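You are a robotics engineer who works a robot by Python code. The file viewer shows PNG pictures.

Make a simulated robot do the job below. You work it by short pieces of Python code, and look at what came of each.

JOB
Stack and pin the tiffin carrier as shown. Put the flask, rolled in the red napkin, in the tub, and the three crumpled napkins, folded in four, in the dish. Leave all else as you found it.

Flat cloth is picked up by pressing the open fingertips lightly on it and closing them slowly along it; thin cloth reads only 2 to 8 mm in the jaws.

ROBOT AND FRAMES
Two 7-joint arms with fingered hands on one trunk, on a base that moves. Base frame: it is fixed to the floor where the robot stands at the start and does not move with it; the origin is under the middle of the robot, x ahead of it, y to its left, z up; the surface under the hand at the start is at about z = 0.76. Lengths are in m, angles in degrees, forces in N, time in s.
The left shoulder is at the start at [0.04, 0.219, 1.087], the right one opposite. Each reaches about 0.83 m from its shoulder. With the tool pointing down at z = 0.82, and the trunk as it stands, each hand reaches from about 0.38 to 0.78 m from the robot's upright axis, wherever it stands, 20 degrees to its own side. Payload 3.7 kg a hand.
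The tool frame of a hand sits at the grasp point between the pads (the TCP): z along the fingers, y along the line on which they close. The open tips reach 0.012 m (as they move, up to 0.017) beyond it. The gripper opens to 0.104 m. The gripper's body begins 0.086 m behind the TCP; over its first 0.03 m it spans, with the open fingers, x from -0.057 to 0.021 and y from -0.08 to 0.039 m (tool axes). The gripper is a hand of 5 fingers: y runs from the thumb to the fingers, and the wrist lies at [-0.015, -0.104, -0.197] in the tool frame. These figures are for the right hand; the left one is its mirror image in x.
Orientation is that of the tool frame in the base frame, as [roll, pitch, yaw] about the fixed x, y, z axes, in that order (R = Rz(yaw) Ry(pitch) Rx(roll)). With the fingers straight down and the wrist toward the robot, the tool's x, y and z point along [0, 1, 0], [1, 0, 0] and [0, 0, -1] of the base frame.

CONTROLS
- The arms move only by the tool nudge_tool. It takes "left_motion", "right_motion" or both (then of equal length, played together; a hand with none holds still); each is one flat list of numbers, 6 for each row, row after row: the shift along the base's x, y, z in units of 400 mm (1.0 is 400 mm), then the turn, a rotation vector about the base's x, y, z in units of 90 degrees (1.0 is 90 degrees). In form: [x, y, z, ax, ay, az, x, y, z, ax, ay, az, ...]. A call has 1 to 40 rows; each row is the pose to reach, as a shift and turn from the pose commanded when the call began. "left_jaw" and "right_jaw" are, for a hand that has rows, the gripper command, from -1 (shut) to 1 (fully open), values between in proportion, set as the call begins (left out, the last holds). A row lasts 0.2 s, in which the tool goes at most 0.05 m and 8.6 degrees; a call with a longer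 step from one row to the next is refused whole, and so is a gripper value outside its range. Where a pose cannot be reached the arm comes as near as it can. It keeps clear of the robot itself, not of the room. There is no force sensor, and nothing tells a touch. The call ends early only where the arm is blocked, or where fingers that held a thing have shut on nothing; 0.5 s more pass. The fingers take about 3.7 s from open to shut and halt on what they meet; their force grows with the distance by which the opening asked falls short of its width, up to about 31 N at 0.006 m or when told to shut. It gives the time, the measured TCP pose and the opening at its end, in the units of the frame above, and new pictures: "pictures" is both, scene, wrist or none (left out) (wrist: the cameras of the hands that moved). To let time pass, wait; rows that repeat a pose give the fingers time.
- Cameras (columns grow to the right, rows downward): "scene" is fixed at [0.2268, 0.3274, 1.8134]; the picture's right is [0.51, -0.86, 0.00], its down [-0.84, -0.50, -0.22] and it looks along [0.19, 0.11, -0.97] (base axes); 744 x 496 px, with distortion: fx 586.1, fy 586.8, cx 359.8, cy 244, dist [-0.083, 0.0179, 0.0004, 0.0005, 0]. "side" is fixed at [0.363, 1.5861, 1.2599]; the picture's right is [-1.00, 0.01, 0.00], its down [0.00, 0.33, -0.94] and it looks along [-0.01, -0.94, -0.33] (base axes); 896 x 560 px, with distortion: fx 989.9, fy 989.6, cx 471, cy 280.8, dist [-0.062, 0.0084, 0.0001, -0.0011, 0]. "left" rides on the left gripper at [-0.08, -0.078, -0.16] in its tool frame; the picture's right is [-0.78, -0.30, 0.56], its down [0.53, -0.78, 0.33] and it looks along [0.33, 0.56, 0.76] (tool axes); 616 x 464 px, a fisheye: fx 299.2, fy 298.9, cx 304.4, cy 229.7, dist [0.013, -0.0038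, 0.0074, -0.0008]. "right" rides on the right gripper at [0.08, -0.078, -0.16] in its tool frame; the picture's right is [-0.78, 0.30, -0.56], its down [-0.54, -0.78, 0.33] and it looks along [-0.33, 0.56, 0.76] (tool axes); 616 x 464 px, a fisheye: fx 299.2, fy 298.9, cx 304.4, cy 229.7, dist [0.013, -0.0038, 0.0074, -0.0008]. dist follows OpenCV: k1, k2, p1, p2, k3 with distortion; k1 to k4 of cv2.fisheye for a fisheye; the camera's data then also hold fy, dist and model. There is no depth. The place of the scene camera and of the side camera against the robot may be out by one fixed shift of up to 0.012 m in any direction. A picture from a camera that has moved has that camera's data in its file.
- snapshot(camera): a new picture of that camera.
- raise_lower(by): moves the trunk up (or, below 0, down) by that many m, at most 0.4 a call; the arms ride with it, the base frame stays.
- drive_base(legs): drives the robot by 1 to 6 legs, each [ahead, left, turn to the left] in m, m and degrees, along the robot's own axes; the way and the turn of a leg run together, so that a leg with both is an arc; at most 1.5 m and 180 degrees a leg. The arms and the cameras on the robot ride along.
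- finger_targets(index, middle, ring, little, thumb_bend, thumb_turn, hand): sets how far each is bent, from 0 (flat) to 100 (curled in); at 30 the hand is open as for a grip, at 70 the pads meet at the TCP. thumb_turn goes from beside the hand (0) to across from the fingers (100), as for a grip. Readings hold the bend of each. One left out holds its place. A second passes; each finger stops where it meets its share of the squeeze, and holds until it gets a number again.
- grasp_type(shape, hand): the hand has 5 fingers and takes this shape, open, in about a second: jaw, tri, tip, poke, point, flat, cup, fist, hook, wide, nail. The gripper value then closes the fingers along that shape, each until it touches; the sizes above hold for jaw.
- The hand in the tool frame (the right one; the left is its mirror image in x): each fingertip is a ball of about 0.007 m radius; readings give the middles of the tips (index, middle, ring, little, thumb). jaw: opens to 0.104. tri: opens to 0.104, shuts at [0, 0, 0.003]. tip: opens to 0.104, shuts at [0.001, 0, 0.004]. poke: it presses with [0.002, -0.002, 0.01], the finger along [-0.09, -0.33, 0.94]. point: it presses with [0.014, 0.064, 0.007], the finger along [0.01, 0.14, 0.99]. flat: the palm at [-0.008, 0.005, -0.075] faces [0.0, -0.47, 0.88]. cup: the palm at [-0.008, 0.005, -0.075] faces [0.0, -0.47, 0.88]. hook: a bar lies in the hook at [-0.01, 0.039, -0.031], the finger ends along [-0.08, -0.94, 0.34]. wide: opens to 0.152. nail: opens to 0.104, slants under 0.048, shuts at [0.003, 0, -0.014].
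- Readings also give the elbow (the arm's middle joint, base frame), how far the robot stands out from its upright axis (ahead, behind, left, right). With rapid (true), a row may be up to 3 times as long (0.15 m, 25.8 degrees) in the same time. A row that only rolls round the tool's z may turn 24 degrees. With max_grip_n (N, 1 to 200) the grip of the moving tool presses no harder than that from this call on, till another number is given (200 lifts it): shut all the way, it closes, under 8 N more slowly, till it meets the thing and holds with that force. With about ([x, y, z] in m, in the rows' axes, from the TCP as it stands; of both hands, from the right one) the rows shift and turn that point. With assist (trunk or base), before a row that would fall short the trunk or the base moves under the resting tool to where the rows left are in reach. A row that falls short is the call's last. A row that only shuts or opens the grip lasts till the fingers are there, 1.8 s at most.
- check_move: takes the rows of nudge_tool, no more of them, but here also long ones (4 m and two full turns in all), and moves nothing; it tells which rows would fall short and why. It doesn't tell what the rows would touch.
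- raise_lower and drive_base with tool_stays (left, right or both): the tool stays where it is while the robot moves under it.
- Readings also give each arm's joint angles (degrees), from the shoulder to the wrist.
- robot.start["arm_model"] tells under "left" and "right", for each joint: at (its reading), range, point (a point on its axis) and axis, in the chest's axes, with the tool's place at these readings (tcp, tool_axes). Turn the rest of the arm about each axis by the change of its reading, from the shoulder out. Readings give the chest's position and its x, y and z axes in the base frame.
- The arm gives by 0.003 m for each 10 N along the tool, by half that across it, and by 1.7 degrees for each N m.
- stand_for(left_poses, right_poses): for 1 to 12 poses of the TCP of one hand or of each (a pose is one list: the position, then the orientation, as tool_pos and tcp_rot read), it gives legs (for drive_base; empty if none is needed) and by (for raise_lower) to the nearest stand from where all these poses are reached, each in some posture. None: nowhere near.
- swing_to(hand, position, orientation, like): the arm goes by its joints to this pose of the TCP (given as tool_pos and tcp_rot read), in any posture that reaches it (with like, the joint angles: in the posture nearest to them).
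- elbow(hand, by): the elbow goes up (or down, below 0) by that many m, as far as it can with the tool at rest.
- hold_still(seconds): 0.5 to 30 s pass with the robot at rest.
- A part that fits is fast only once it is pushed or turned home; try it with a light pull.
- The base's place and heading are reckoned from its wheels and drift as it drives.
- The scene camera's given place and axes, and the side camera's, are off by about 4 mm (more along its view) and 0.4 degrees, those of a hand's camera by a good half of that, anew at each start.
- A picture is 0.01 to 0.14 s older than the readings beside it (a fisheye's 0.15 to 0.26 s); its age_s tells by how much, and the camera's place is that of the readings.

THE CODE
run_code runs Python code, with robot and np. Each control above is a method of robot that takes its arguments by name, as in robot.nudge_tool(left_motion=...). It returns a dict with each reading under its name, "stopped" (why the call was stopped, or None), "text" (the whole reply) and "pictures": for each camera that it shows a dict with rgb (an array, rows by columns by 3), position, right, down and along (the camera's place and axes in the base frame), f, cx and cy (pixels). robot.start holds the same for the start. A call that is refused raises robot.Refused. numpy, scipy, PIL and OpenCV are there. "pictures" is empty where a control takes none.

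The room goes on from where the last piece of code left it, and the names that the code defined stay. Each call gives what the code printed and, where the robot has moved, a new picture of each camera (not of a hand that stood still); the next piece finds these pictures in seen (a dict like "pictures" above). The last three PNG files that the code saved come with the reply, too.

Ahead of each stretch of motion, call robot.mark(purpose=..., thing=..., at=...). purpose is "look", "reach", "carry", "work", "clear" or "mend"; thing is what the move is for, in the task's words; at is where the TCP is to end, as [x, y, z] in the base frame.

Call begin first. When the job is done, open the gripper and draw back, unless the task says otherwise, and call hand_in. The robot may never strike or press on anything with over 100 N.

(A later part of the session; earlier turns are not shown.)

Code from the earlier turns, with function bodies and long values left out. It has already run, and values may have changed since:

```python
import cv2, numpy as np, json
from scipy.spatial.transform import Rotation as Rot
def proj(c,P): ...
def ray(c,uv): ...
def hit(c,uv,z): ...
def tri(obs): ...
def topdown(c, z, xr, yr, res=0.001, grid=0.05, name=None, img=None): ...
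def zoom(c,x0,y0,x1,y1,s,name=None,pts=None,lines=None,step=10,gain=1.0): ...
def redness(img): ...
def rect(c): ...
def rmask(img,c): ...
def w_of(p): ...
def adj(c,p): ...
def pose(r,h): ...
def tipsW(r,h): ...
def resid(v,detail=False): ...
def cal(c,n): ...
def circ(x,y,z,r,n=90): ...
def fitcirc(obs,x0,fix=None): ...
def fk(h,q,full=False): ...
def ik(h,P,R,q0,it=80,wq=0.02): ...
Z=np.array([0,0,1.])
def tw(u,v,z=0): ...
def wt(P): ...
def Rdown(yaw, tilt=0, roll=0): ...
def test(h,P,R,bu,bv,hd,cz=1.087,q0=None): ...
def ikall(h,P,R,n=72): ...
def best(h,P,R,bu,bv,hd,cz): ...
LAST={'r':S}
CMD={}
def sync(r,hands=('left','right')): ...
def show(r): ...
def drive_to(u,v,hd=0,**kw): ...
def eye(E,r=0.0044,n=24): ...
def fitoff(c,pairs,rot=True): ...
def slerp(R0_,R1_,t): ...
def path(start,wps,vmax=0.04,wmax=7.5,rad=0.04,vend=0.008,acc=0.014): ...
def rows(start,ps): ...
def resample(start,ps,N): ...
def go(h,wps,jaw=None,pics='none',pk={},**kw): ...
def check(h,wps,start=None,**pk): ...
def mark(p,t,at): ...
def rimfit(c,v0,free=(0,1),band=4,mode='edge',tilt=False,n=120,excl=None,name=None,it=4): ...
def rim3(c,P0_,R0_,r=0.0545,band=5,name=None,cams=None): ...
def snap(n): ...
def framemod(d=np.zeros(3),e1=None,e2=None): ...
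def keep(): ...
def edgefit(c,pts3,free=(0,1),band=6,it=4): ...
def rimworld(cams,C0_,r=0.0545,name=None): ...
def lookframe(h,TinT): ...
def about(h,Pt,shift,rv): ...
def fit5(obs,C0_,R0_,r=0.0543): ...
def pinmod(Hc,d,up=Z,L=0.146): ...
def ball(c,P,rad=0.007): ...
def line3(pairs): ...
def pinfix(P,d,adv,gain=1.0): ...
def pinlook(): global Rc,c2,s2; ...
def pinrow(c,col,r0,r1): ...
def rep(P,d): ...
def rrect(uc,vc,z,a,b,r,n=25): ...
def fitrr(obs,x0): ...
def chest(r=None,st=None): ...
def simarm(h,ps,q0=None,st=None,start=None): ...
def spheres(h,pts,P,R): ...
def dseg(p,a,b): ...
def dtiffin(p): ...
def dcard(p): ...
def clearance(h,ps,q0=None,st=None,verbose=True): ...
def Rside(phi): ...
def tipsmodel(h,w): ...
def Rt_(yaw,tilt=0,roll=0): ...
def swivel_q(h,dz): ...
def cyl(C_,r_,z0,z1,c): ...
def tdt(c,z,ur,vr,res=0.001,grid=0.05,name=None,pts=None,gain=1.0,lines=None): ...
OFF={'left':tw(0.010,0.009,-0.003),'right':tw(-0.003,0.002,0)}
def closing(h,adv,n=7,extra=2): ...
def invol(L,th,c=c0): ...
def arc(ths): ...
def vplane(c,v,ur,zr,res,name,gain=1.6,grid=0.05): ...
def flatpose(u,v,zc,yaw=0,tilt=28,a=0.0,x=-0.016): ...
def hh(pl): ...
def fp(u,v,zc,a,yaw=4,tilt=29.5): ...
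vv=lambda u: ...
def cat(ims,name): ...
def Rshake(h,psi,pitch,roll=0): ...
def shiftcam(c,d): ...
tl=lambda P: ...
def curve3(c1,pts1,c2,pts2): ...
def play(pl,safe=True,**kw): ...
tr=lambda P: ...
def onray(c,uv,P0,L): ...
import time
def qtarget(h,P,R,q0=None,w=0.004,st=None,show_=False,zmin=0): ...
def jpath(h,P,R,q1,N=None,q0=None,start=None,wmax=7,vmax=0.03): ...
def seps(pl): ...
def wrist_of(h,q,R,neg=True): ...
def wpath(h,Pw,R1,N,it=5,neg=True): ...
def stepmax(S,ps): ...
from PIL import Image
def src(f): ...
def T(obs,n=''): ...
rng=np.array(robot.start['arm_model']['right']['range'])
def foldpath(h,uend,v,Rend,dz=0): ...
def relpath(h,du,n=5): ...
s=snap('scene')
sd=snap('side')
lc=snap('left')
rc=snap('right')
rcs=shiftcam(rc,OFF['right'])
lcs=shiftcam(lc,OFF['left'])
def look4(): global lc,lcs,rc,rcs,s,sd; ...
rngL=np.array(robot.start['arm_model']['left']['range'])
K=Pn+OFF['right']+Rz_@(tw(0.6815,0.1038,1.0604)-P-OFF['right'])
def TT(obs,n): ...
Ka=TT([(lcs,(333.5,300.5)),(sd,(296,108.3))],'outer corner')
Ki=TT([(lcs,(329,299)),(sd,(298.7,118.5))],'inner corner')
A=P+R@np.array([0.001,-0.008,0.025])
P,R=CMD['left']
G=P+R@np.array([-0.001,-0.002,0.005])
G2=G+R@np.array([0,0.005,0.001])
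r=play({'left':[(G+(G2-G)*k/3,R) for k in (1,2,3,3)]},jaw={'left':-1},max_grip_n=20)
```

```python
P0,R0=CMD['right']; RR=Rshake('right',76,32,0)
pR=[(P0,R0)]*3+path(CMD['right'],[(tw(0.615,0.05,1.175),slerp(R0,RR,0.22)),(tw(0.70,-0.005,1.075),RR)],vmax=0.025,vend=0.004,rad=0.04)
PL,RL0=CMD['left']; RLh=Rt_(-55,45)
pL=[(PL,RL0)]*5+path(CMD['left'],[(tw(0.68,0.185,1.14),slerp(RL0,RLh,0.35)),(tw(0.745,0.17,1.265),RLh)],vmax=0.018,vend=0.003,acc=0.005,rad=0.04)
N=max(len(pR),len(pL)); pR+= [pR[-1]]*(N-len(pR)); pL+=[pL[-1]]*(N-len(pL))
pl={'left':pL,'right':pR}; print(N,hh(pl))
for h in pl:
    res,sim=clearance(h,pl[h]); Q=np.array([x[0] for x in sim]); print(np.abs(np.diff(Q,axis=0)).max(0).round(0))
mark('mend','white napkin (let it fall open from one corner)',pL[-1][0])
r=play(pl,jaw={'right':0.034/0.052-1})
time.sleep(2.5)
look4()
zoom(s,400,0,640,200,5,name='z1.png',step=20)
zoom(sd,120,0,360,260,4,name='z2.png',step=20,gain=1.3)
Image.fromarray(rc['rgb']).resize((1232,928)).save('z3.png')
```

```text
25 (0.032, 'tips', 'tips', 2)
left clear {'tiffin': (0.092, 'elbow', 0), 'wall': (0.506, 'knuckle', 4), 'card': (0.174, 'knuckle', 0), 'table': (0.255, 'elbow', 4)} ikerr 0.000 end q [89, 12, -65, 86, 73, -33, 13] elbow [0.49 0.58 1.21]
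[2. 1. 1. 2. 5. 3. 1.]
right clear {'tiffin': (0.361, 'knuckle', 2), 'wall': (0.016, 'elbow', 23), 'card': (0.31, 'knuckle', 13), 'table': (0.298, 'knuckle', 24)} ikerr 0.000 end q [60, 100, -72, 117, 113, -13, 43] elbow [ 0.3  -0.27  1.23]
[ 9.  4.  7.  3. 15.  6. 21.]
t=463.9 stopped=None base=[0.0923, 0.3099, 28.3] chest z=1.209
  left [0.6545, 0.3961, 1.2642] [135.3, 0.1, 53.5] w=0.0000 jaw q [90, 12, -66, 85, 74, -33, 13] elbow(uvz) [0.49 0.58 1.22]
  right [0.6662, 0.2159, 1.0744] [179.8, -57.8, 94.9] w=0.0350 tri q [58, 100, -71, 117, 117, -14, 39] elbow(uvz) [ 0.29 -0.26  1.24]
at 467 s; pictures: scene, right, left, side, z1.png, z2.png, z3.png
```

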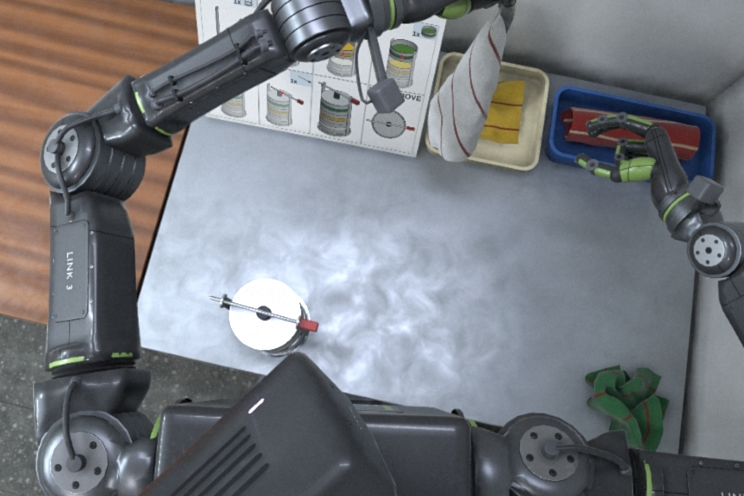

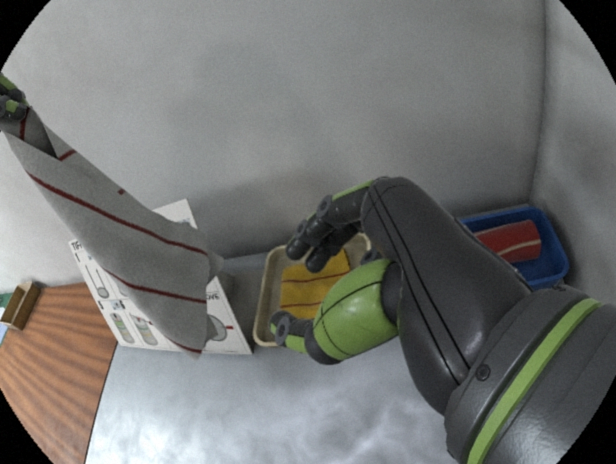

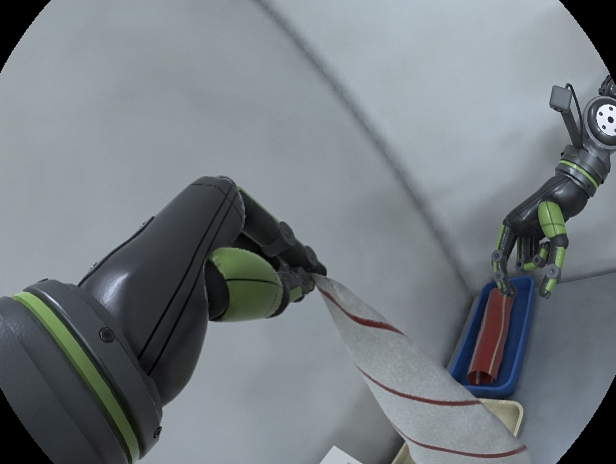

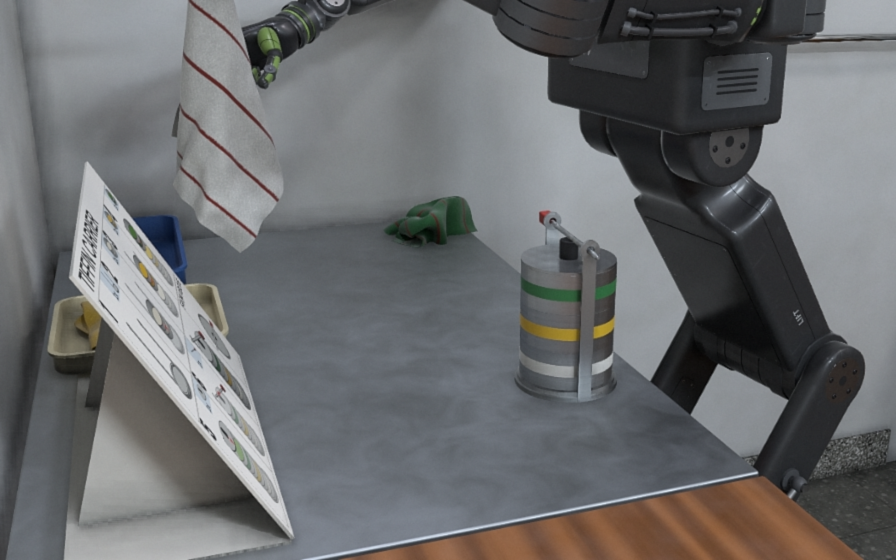

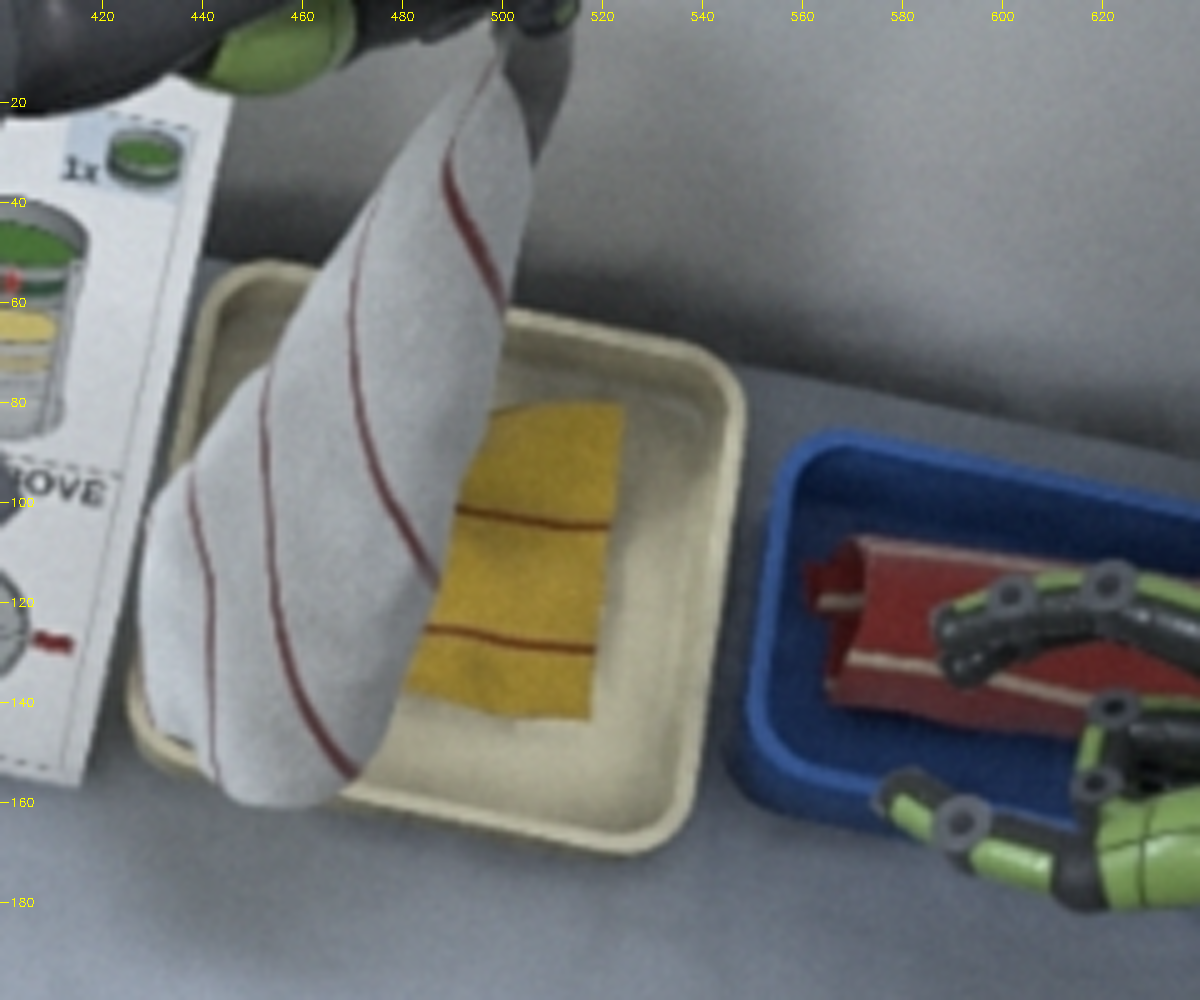

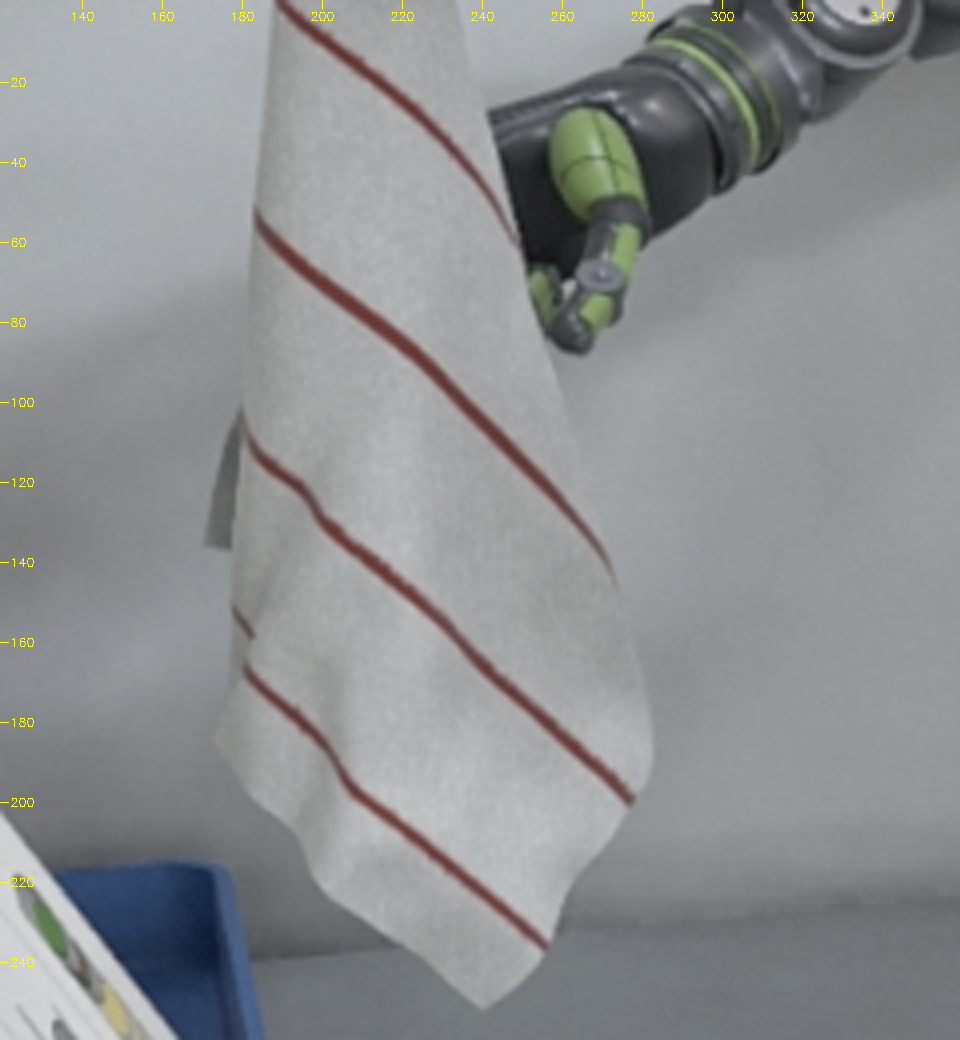

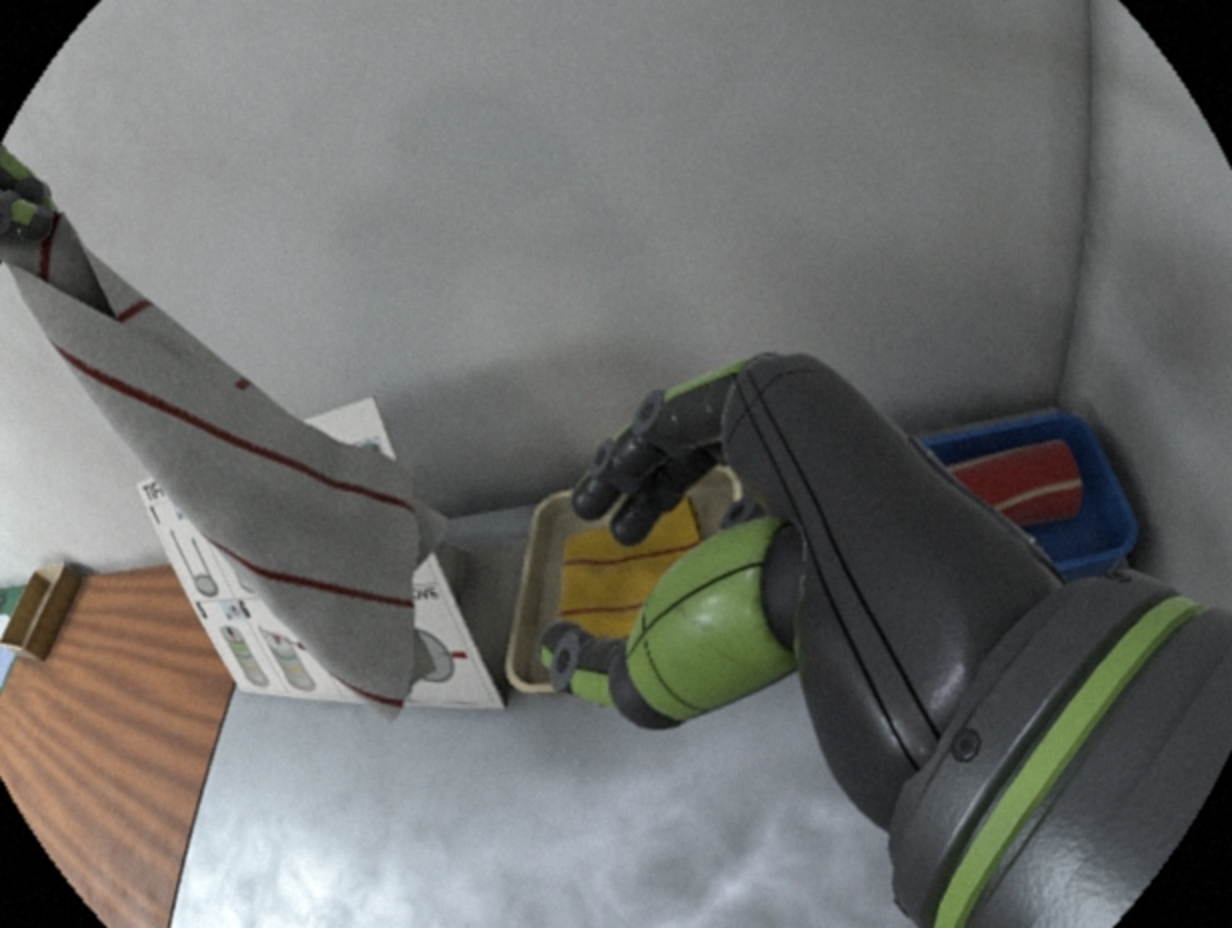

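```python
look4()
zoom(rc,110,170,250,370,5,name='z1.png',step=20,gain=1.5)
zoom(sd,150,70,230,200,7,name='z2.png',step=10,gain=1.1)
```

```text
at 471 s; pictures: z1.png, z2.png
```

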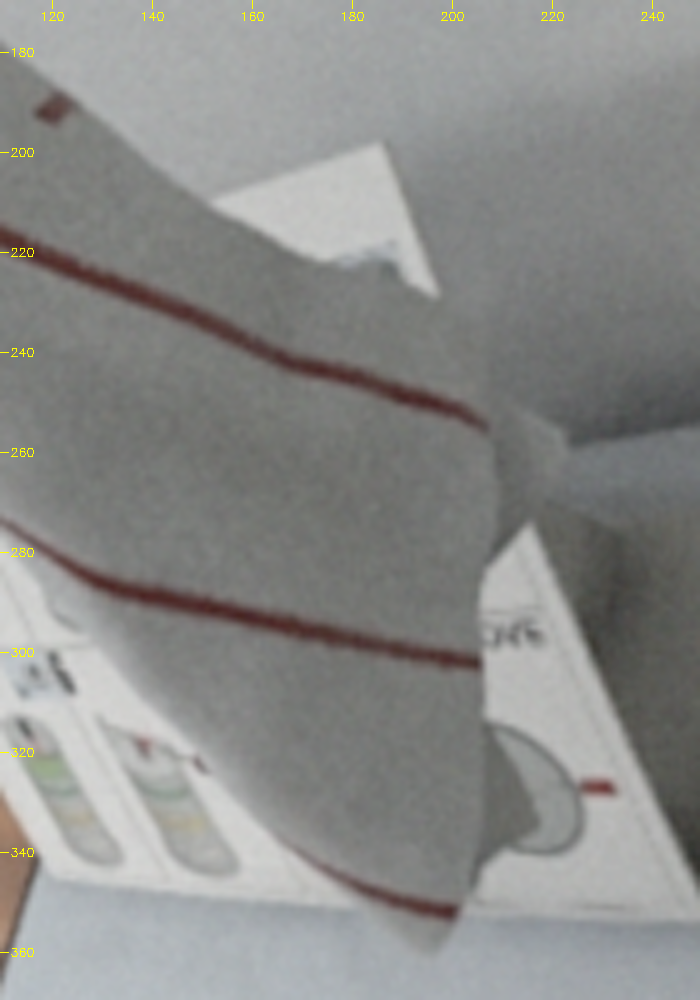

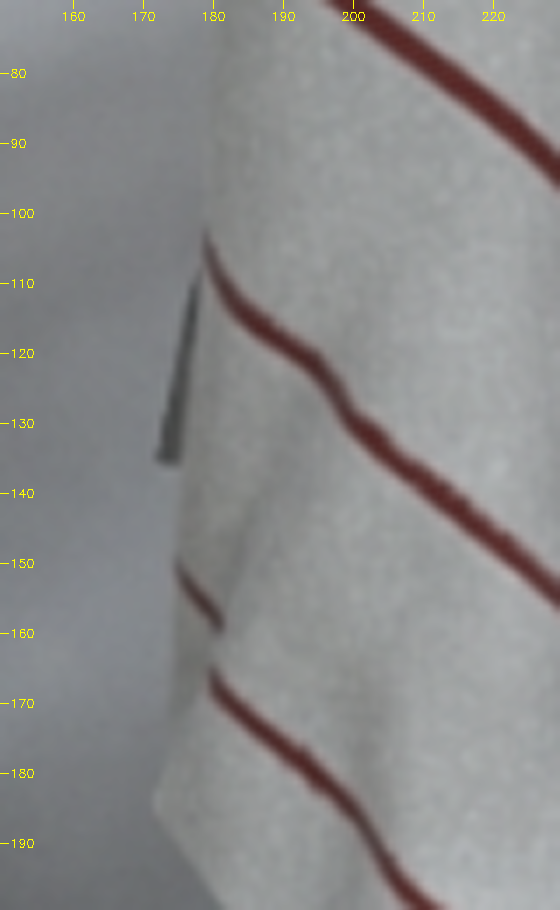

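```python
Ca=T([(sd,(171.5,135.5)),(rcs,(207,235))],'corner')
PLt=CMD['left'][0]+OFF['left']; print(np.linalg.norm(Ca-PLt),wt(PLt))
for uv,L in (((207,255),0.258),((206,302),0.267),((201,352),0.286)):
    print(uv,[wt(x).round(3) for x in onray(rcs,uv,PLt,L)])
T([(rcs,(201,352)),(s,(470,155))],'stripe3 end')
for (u,v,z) in ((0.70,0.17,1.25),(0.66,0.19,1.25),(0.72,0.2,1.25)):
  for yaw,tilt in ((-110,45),(-125,45),(-140,45),(-125,25),(-140,25),(-125,60)):
    ps=path(CMD['left'],[(tw(u,v,z),Rt_(yaw,tilt))])
    res,sim=clearance('left',ps,verbose=False); Q=np.array([x[0] for x in sim])
    print((u,v,z),yaw,tilt,res['card'][0],'err %.3f'%max(x[1] for x in sim),np.round(Q[-1]).astype(int),'margin %.0f'%np.minimum(Q-rngL[:,0],rngL[:,1]-Q).min())
```

```text
corner [0.8043 0.1359 1.0316] [[-0.6, -0.4], [0.0, 0.7]]
0.23810897119804625 [0.751 0.171 1.261]
(207, 255) [array([ 0.626, -0.045,  1.196]), array([0.796, 0.15 , 1.008])]
(206, 302) [array([ 0.616, -0.05 ,  1.198]), array([0.736, 0.14 , 0.996])]
(201, 352) [array([ 0.601, -0.069,  1.217]), array([0.68 , 0.139, 0.986])]
stripe3 end [0.6823 0.1411 0.9839] [[-0.1, -1.4], [-0.1, 1.0]]
(0.7, 0.17, 1.25) -110 45 0.264 err 0.003 [ 98 -18 -45   8 132 -97 -78] margin 5
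(0.7, 0.17, 1.25) -125 45 0.257 err 0.042 [  93  -15  -44   20  133 -101  -76] margin 8
(0.7, 0.17, 1.25) -140 45 0.254 err 0.077 [  93  -17  -42   18  133 -109  -78] margin 6
(0.7, 0.17, 1.25) -125 25 0.31 err 0.045 [ 106  -22  -51    3  125 -109  -84] margin 1
(0.7, 0.17, 1.25) -140 25 0.306 err 0.075 [ 105  -22  -51    4  125 -114  -90] margin 1
(0.7, 0.17, 1.25) -125 60 0.206 err 0.042 [  93  -20  -37    3  138 -107  -82] margin 1
(0.66, 0.19, 1.25) -110 45 0.28 err 0.000 [ 85  -3 -47  48 132 -85 -62] margin 20
(0.66, 0.19, 1.25) -125 45 0.264 err 0.011 [  94  -15  -45   18  135 -107  -76] margin 8
(0.66, 0.19, 1.25) -140 45 0.26 err 0.050 [  93  -16  -43   18  135 -110  -77] margin 5
(0.66, 0.19, 1.25) -125 25 0.317 err 0.014 [ 107  -22  -53    3  127 -113  -83] margin 1
(0.66, 0.19, 1.25) -140 25 0.316 err 0.050 [ 102  -17  -51   18  127 -111  -83] margin 4
(0.66, 0.19, 1.25) -125 60 0.209 err 0.008 [  88  -15  -39   18  140 -105  -76] margin 8
(0.72, 0.2, 1.25) -110 45 0.26 err 0.015 [ 94 -11 -44  18 131 -96 -75] margin 11
(0.72, 0.2, 1.25) -125 45 0.255 err 0.054 [  99  -17  -43    3  132 -110  -83] margin 1
(0.72, 0.2, 1.25) -140 45 0.249 err 0.088 [  98  -18  -42    3  133 -114  -84] margin 1
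(0.72, 0.2, 1.25) -125 25 0.302 err 0.055 [ 106  -19  -52    3  124 -110  -85] margin 1
(0.72, 0.2, 1.25) -140 25 0.298 err 0.082 [ 105  -20  -51    3  124 -114  -91] margin 1
(0.72, 0.2, 1.25) -125 60 0.204 err 0.052 [  93  -17  -37    3  138 -109  -82] margin 1
at 471 s; pictures: none, as the robot has not moved
```

```python
for (u,v,z),yaw in (((0.635,0.20,1.25),-120),((0.65,0.20,1.24),-118),((0.62,0.21,1.25),-128)):
    ps=path(CMD['left'],[(tw(u,v,z),Rt_(yaw,45))])
    res,sim=clearance('left',ps,verbose=False); Q=np.array([x[0] for x in sim])
    c=robot.check_move(left_motion=rows(CMD['left'],ps))
    print((u,v,z),yaw,'err %.3f'%max(x[1] for x in sim),np.round(Q[-1]).astype(int),'margin %.0f'%np.minimum(Q-rngL[:,0],rngL[:,1]-Q).min(),c['text'][:21])
    Kp=tw(u,v,z)+OFF['left']+Rot.from_euler('z',yaw+55,degrees=True).as_matrix()@(Ca-PLt); print('  corner',wt(Kp).round(3))
    for psi,pitch in ((90,32),(100,32),(100,24),(108,30)):
        RR=Rshake('right',psi,pitch,0); G=Kp+Z*0.012+RR[:,2]*0.01
        ps=path(CMD['right'],[(G-RR[:,2]*0.07,RR),(G,RR)],vmax=0.02)
        res,sim=clearance('right',ps,verbose=False); Q=np.array([x[0] for x in sim])
        c=robot.check_move(right_motion=rows(CMD['right'],ps))
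        print('   ',psi,pitch,res['wall'][0],np.round(Q[-1]).astype(int),'margin %.0f'%np.minimum(Q-rng[:,0],rng[:,1]-Q).min(),'step %.0f'%np.abs(np.diff(Q,axis=0)).max(),c['text'][:21])
```

```text
(0.635, 0.2, 1.25) -120 err 0.000 [ 86  -5 -46  43 136 -95 -65] margin 18 every row is in reach
  corner [0.632 0.138 1.017]
    90 32 0.016 [ 49  86 -69 132  41 -15 105] margin 12 step 22 every row is in reach
    100 32 0.016 [ 64  85 -82 125 106 -13  39] margin 19 step 9 every row is in reach
    100 24 0.016 [ 71  85 -95 122 162 -10 -15] margin 2 step 12 every row is in reach
    108 30 0.016 [ 67  83 -85 118 139 -21   4] margin 16 step 11 every row is in reach
(0.65, 0.2, 1.24) -118 err 0.000 [ 86  -6 -46  39 135 -95 -68] margin 17 every row is in reach
  corner [0.649 0.138 1.007]
    90 32 0.016 [ 48  83 -68 128  46 -14  99] margin 16 step 19 every row is in reach
    100 32 0.016 [ 65  82 -84 121 112 -13  32] margin 23 step 8 every row is in reach
    100 24 0.016 [ 63  82 -86 118 160 -11 -14] margin 1 step 13 every row is in reach
    108 30 0.016 [ 66  80 -85 114 141 -22   1] margin 16 step 11 every row is in reach
(0.62, 0.21, 1.25) -128 err 0.000 [  88   -8  -46   37  138 -104  -68] margin 11 every row is in reach
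  corner [0.608 0.15  1.017]
    90 32 0.016 [ 55  87 -77 137  26 -17 120] margin 7 step 24 every row is in reach
    100 32 0.016 [ 60  86 -80 130  86 -12  57] margin 14 step 15 every row is in reach
    100 24 0.015 [ 74  86 -99 128 162  -6 -16] margin 2 step 10 every row is in reach
    108 30 0.016 [ 67  84 -87 124 133 -17  10] margin 18 step 9 every row is in reach
at 477 s; pictures: scene, side
```

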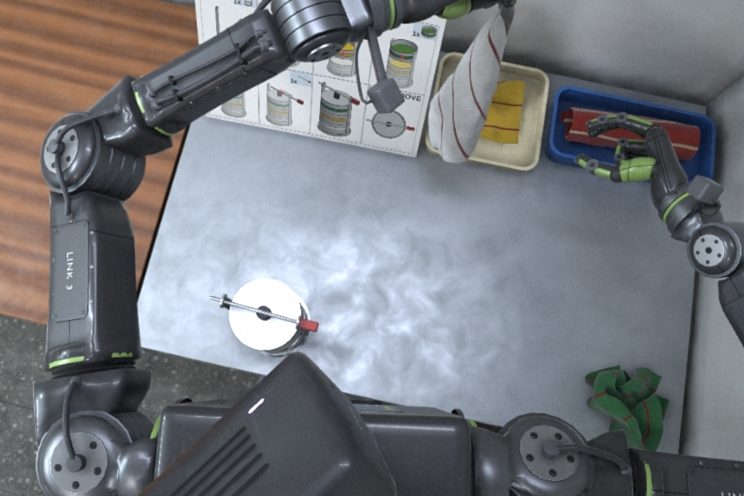

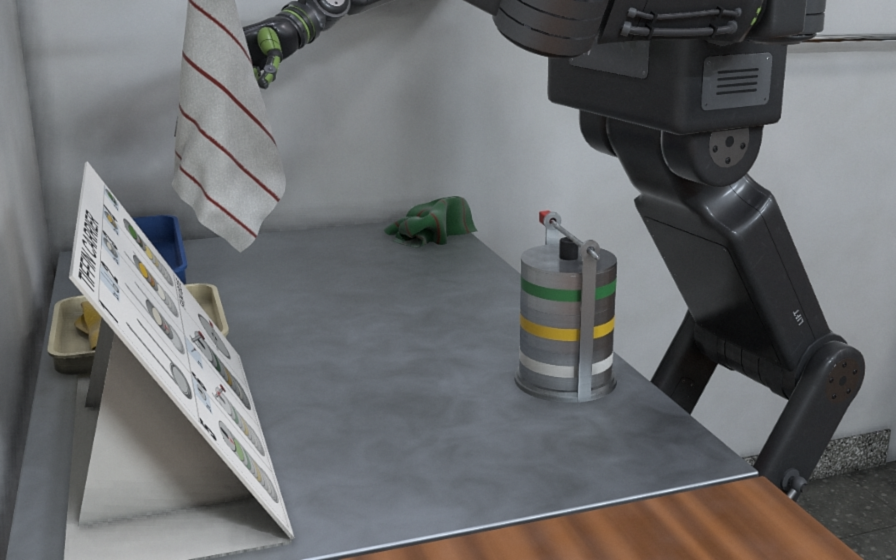

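```python
RR=Rshake('right',102,32,0)
pl={'left':path(CMD['left'],[(tw(0.64,0.205,1.25),Rt_(-121,45))],vmax=0.010,wmax=5,vend=0.002,acc=0.002),
    'right':path(CMD['right'],[(tw(0.655,0.055,1.06),RR)],vmax=0.02,vend=0.003)}
print({h:len(p) for h,p in pl.items()},hh(pl))
mark('mend','white napkin (turn its corner to the right hand)',pl['left'][-1][0])
r=play(pl)
time.sleep(2.8)
look4()
cat([zoom(s,400,80,560,240,5,step=20),zoom(sd,220,40,380,270,3.5,step=20,gain=1.3)],'z1.png')
zoom(rc,100,140,340,380,4,name='z3.png',step=20,gain=1.5)
Image.fromarray(lc['rgb']).resize((1232,928)).save('z2.png')
```

```text
{'left': 15, 'right': 5} (0.183, 'tips', 'tips', 14)
t=481.1 stopped=None base=[0.0923, 0.3099, 28.3] chest z=1.209
  left [0.544, 0.396, 1.25] [135.1, 0.1, -12.4] w=0.0000 jaw q [90, -5, -54, 38, 143, -96, -69] elbow(uvz) [0.51 0.49 1.22]
  right [0.6044, 0.2586, 1.0597] [179.8, -57.9, 120.8] w=0.0350 tri q [69, 93, -81, 112, 147, -33, -1] elbow(uvz) [ 0.33 -0.26  1.21]
at 481 s; pictures: scene, right, left, side, z1.png, z3.png, z2.png
```

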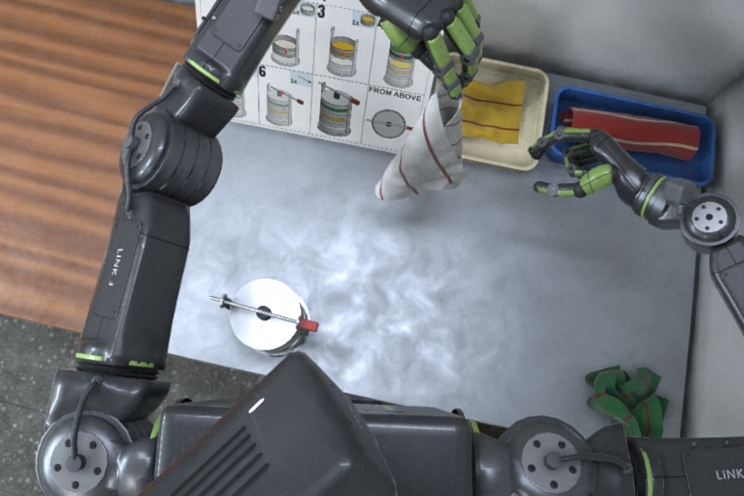

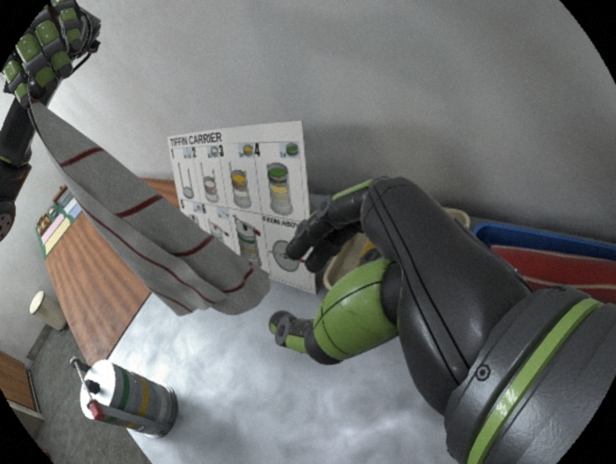

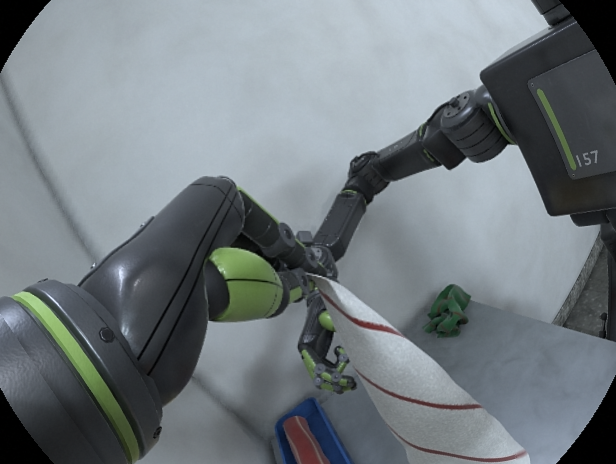

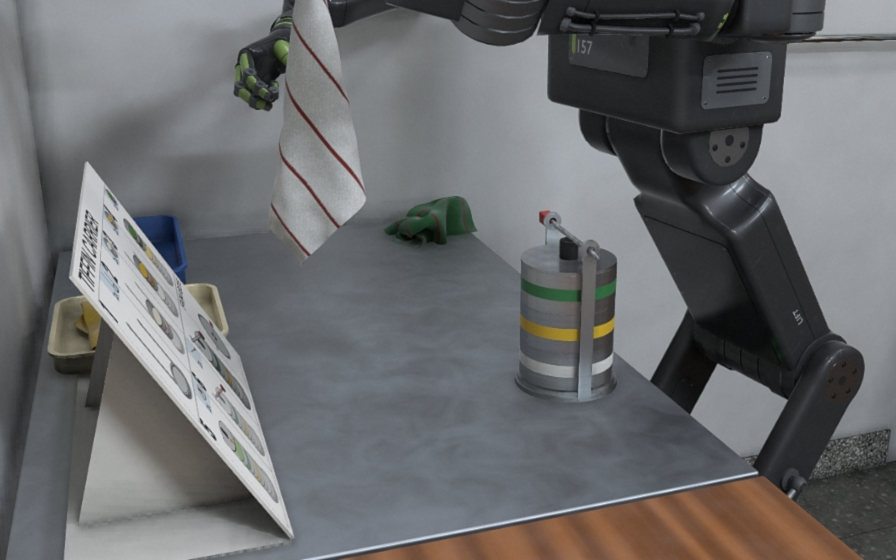

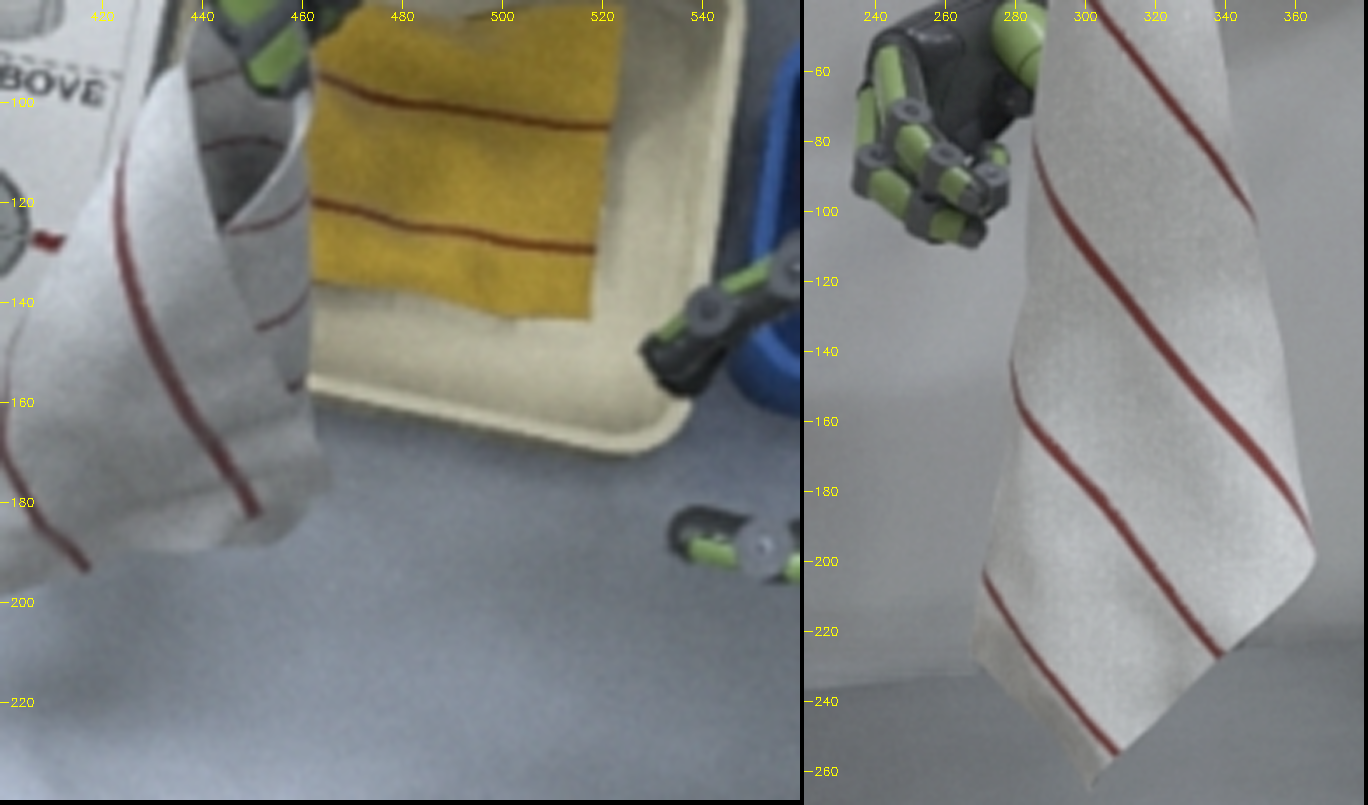

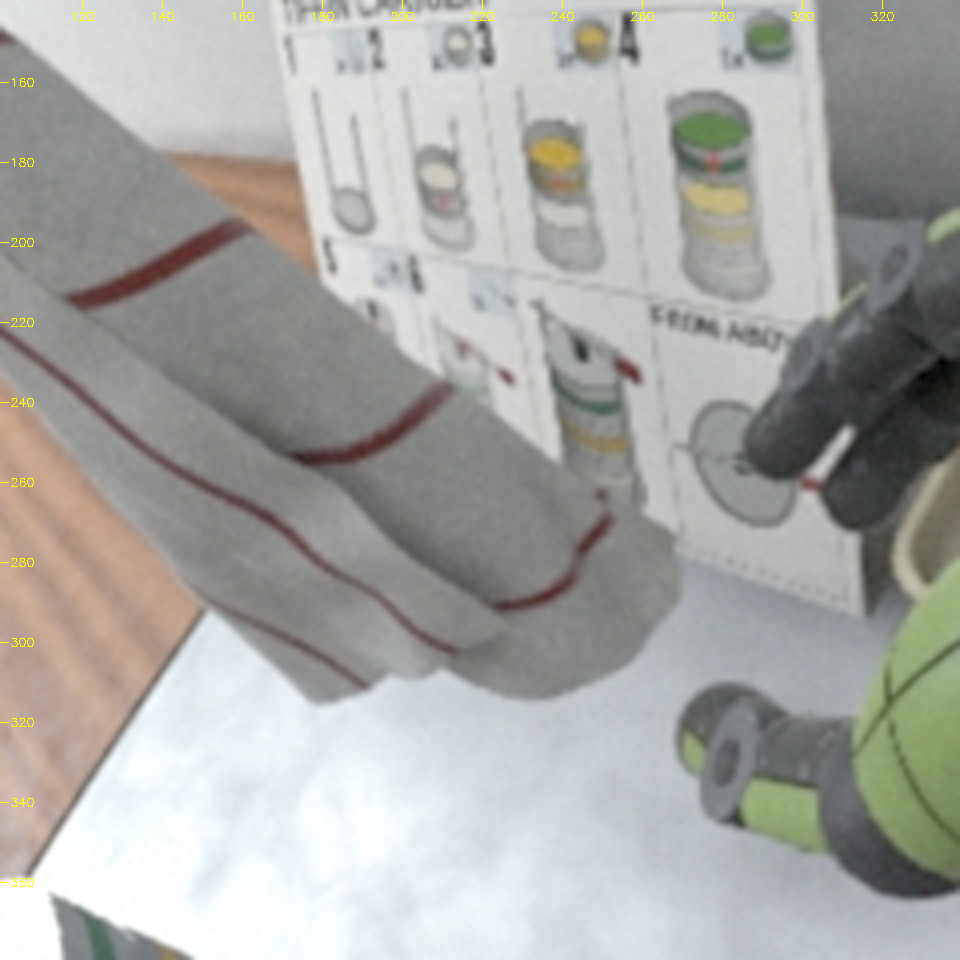

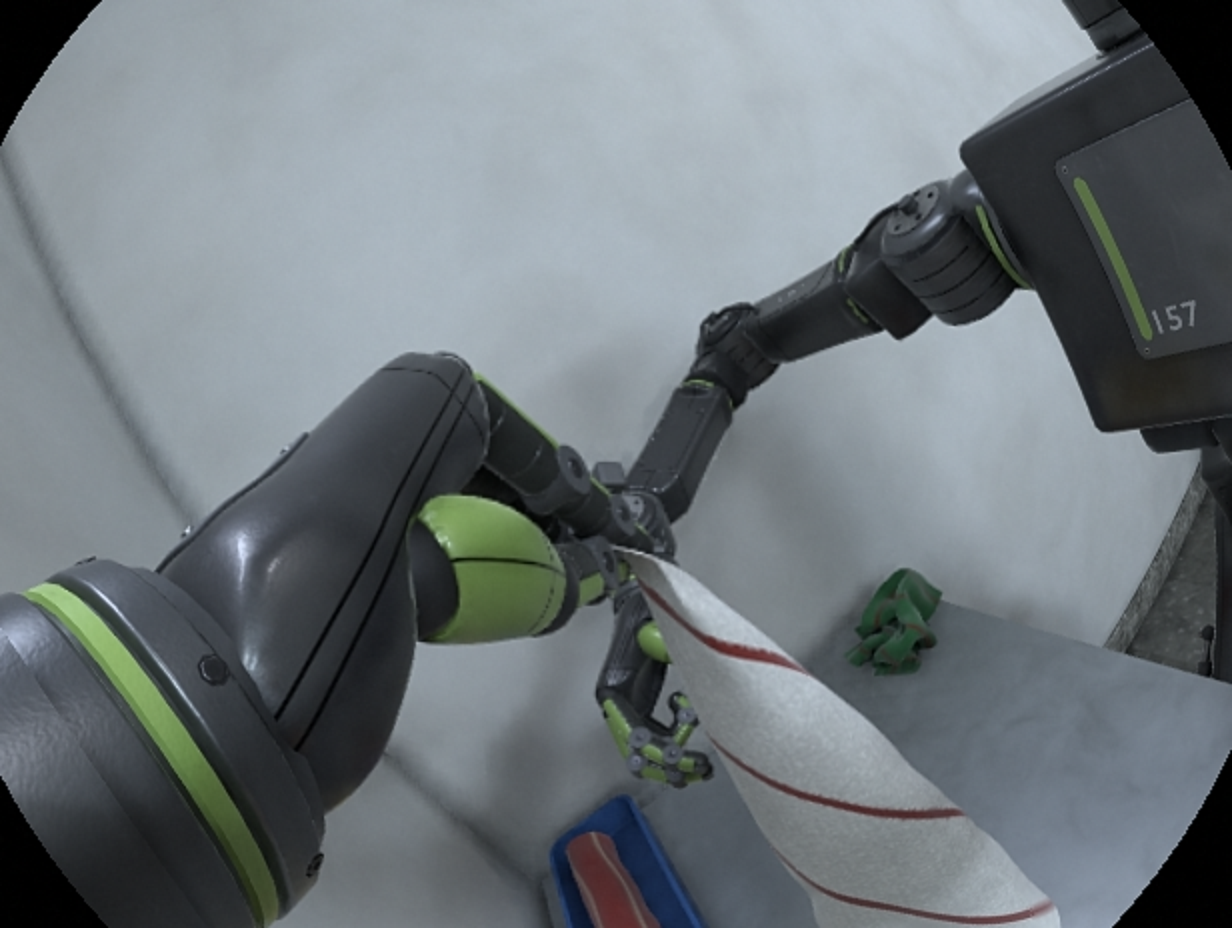

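```python
time.sleep(1.0); look4()
zoom(s,410,120,490,205,11,name='z1.png',step=10,gain=0.9)
zoom(rc,150,230,280,325,9,name='z3.png',step=10,gain=1.2)
```

```text
at 481 s; pictures: z1.png, z3.png
```

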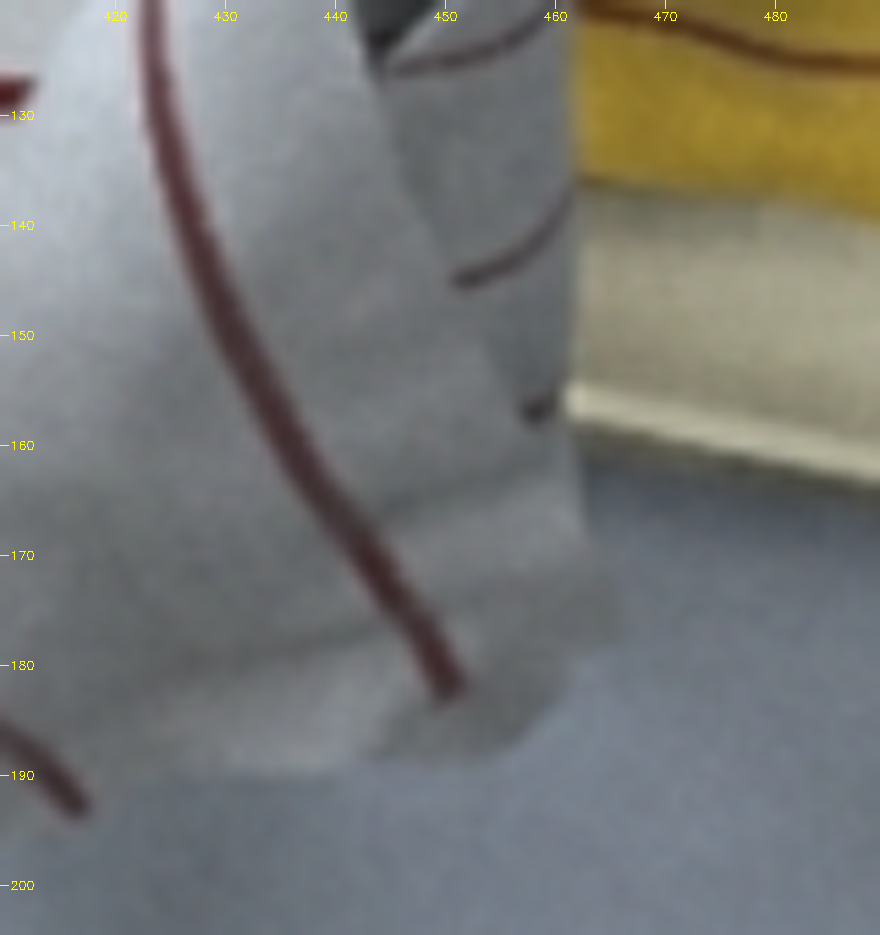

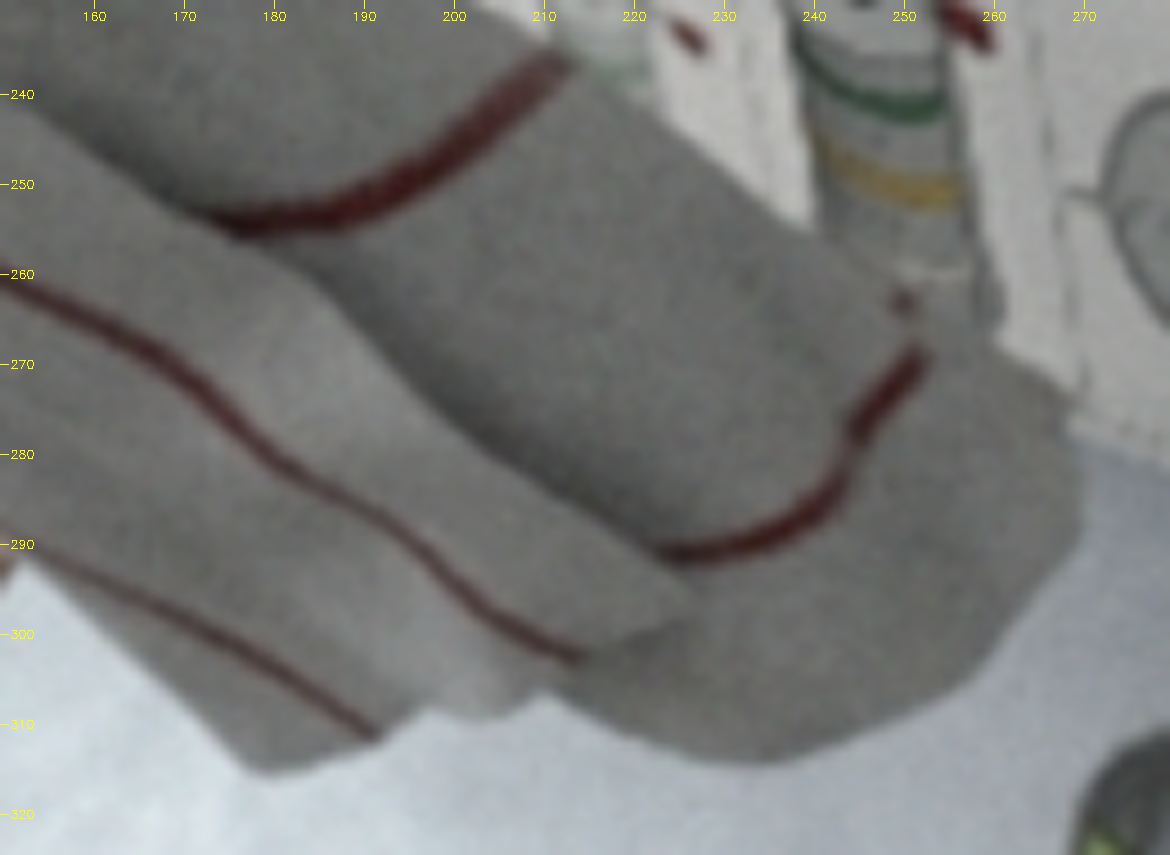

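```python
Ca=T([(s,(466,176.5)),(rcs,(228,297))],'corner')
S1=T([(s,(450.5,183)),(rcs,(214.5,302.5))],'stripe1 end')
T([(s,(417.5,193.5)),(rcs,(191.5,311.5))],'stripe2 end')
print('edge')
for P_,d in curve3(rcs,[(222,292),(212,285),(200,277),(192,268),(184,260),(172,253)],s,[(466,176.5),(463,170),(461,162),(456,156),(451,145),(444,127)]): print(wt(P_).round(4),round(d,1))
print('inner stripe5')
for P_,d in curve3(s,[(457,157.5),(460,156)],rcs,[(205,287),(215,290),(224,291),(232,290),(242,284),(245,277),(252,269)]): print(wt(P_).round(4),round(d,1),proj(rcs,P_).round(0))
print('inner stripe4')
for P_,d in curve3(s,[(451,145),(456,143.5),(460,140),(461.5,137)],rcs,[(160,250),(172,254),(182,254),(192,251),(200,245),(212,236)]): print(wt(P_).round(4),round(d,1),proj(rcs,P_).round(0))
PLt=CMD['left'][0]+OFF['left']; print(wt(PLt),np.linalg.norm(Ca-PLt))
for uv in ((222,291),(232,290),(242,284),(252,269)): print(uv,[wt(x).round(3) for x in onray(rcs,uv,PLt,0.238)][1:],[wt(x).round(3) for x in onray(rcs,uv,PLt,0.245)][1:])
```

```text
corner [0.6344 0.1451 1.0161] [[-0.1, 1.0], [0.3, -1.4]]
stripe1 end [0.6241 0.1649 1.0073] [[-0.0, 0.3], [0.1, -0.5]]
stripe2 end [0.605  0.2086 0.9877] [[0.0, 0.3], [0.1, -0.4]]
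edge
[0.6332 0.1467 1.0238] 0.2
[0.6325 0.1505 1.0352] 0.2
[0.6311 0.1541 1.0487] 0.1
[0.6328 0.1577 1.0588] 0.1
[0.6336 0.1607 1.0685] 0.2
[0.6313 0.1639 1.0803] 0.2
inner stripe5
[0.6716 0.1609 0.9938] 0.3 [250. 272.]
[0.6735 0.1572 0.9971] 0.2 [252. 270.]
inner stripe4
[0.6643 0.1776 1.0507] 0.1 [205. 241.]
[0.6668 0.1712 1.0534] 0.4 [209. 239.]
[0.6716 0.1669 1.0571] 2.9 [213. 233.]
[0.6756 0.1658 1.059 ] 7.7 [215. 229.]
[0.646 0.206 1.246] 0.23814390420125056
(222, 291) [array([0.636, 0.159, 1.013])] [array([0.638, 0.168, 1.004])]
(232, 290) [array([0.641, 0.145, 1.016])] [array([0.643, 0.155, 1.006])]
(242, 284) [array([0.649, 0.136, 1.018])] [array([0.652, 0.146, 1.009])]
(252, 269) [array([0.666, 0.135, 1.02 ])] [array([0.67 , 0.145, 1.01 ])]
at 481 s; pictures: none, as the robot has not moved
```

```python
RR=Rshake('right',110,28,0)
G=tw(0.6265,0.161,1.023)-RR[:,2]*0.004-RR[:,0]*0.003-RR[:,1]*0.006-OFF['right']
ps=path(CMD['right'],[(G-RR[:,2]*0.075,RR),(G-RR[:,2]*0.045,RR)],vmax=0.018,vend=0.004,rad=0.02)
mark('mend','white napkin (second corner)',G)
r=play({'right':ps},jaw={'right':0.021/0.052-1})
time.sleep(0.5); look4()
tp=np.array(tipsW(r,'right'))+OFF['right']
zoom(s,420,130,520,215,10,name='z1.png',step=10,gain=0.9,pts=[proj(s,p) for p in list(tp)+[Ca]])
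zoom(rc,190,220,330,340,8,name='z3.png',step=10,gain=1.2,pts=[proj(rcs,p) for p in list(tp)+[Ca,S1]])
```

```text
t=482.6 stopped=None base=[0.0923, 0.3099, 28.3] chest z=1.209
  left [0.5436, 0.3963, 1.2499] [135.1, 0.1, -12.4] w=0.0000 jaw q [90, -5, -54, 39, 143, -96, -69] elbow(uvz) [0.51 0.5  1.22]
  right [0.5703, 0.3136, 1.0427] [-179.8, -61.7, 128.3] w=0.0186 tri q [67, 85, -82, 113, 150, -31, -5] elbow(uvz) [ 0.37 -0.25  1.19]
at 483 s; pictures: scene, right, side, z1.png, z3.png
```

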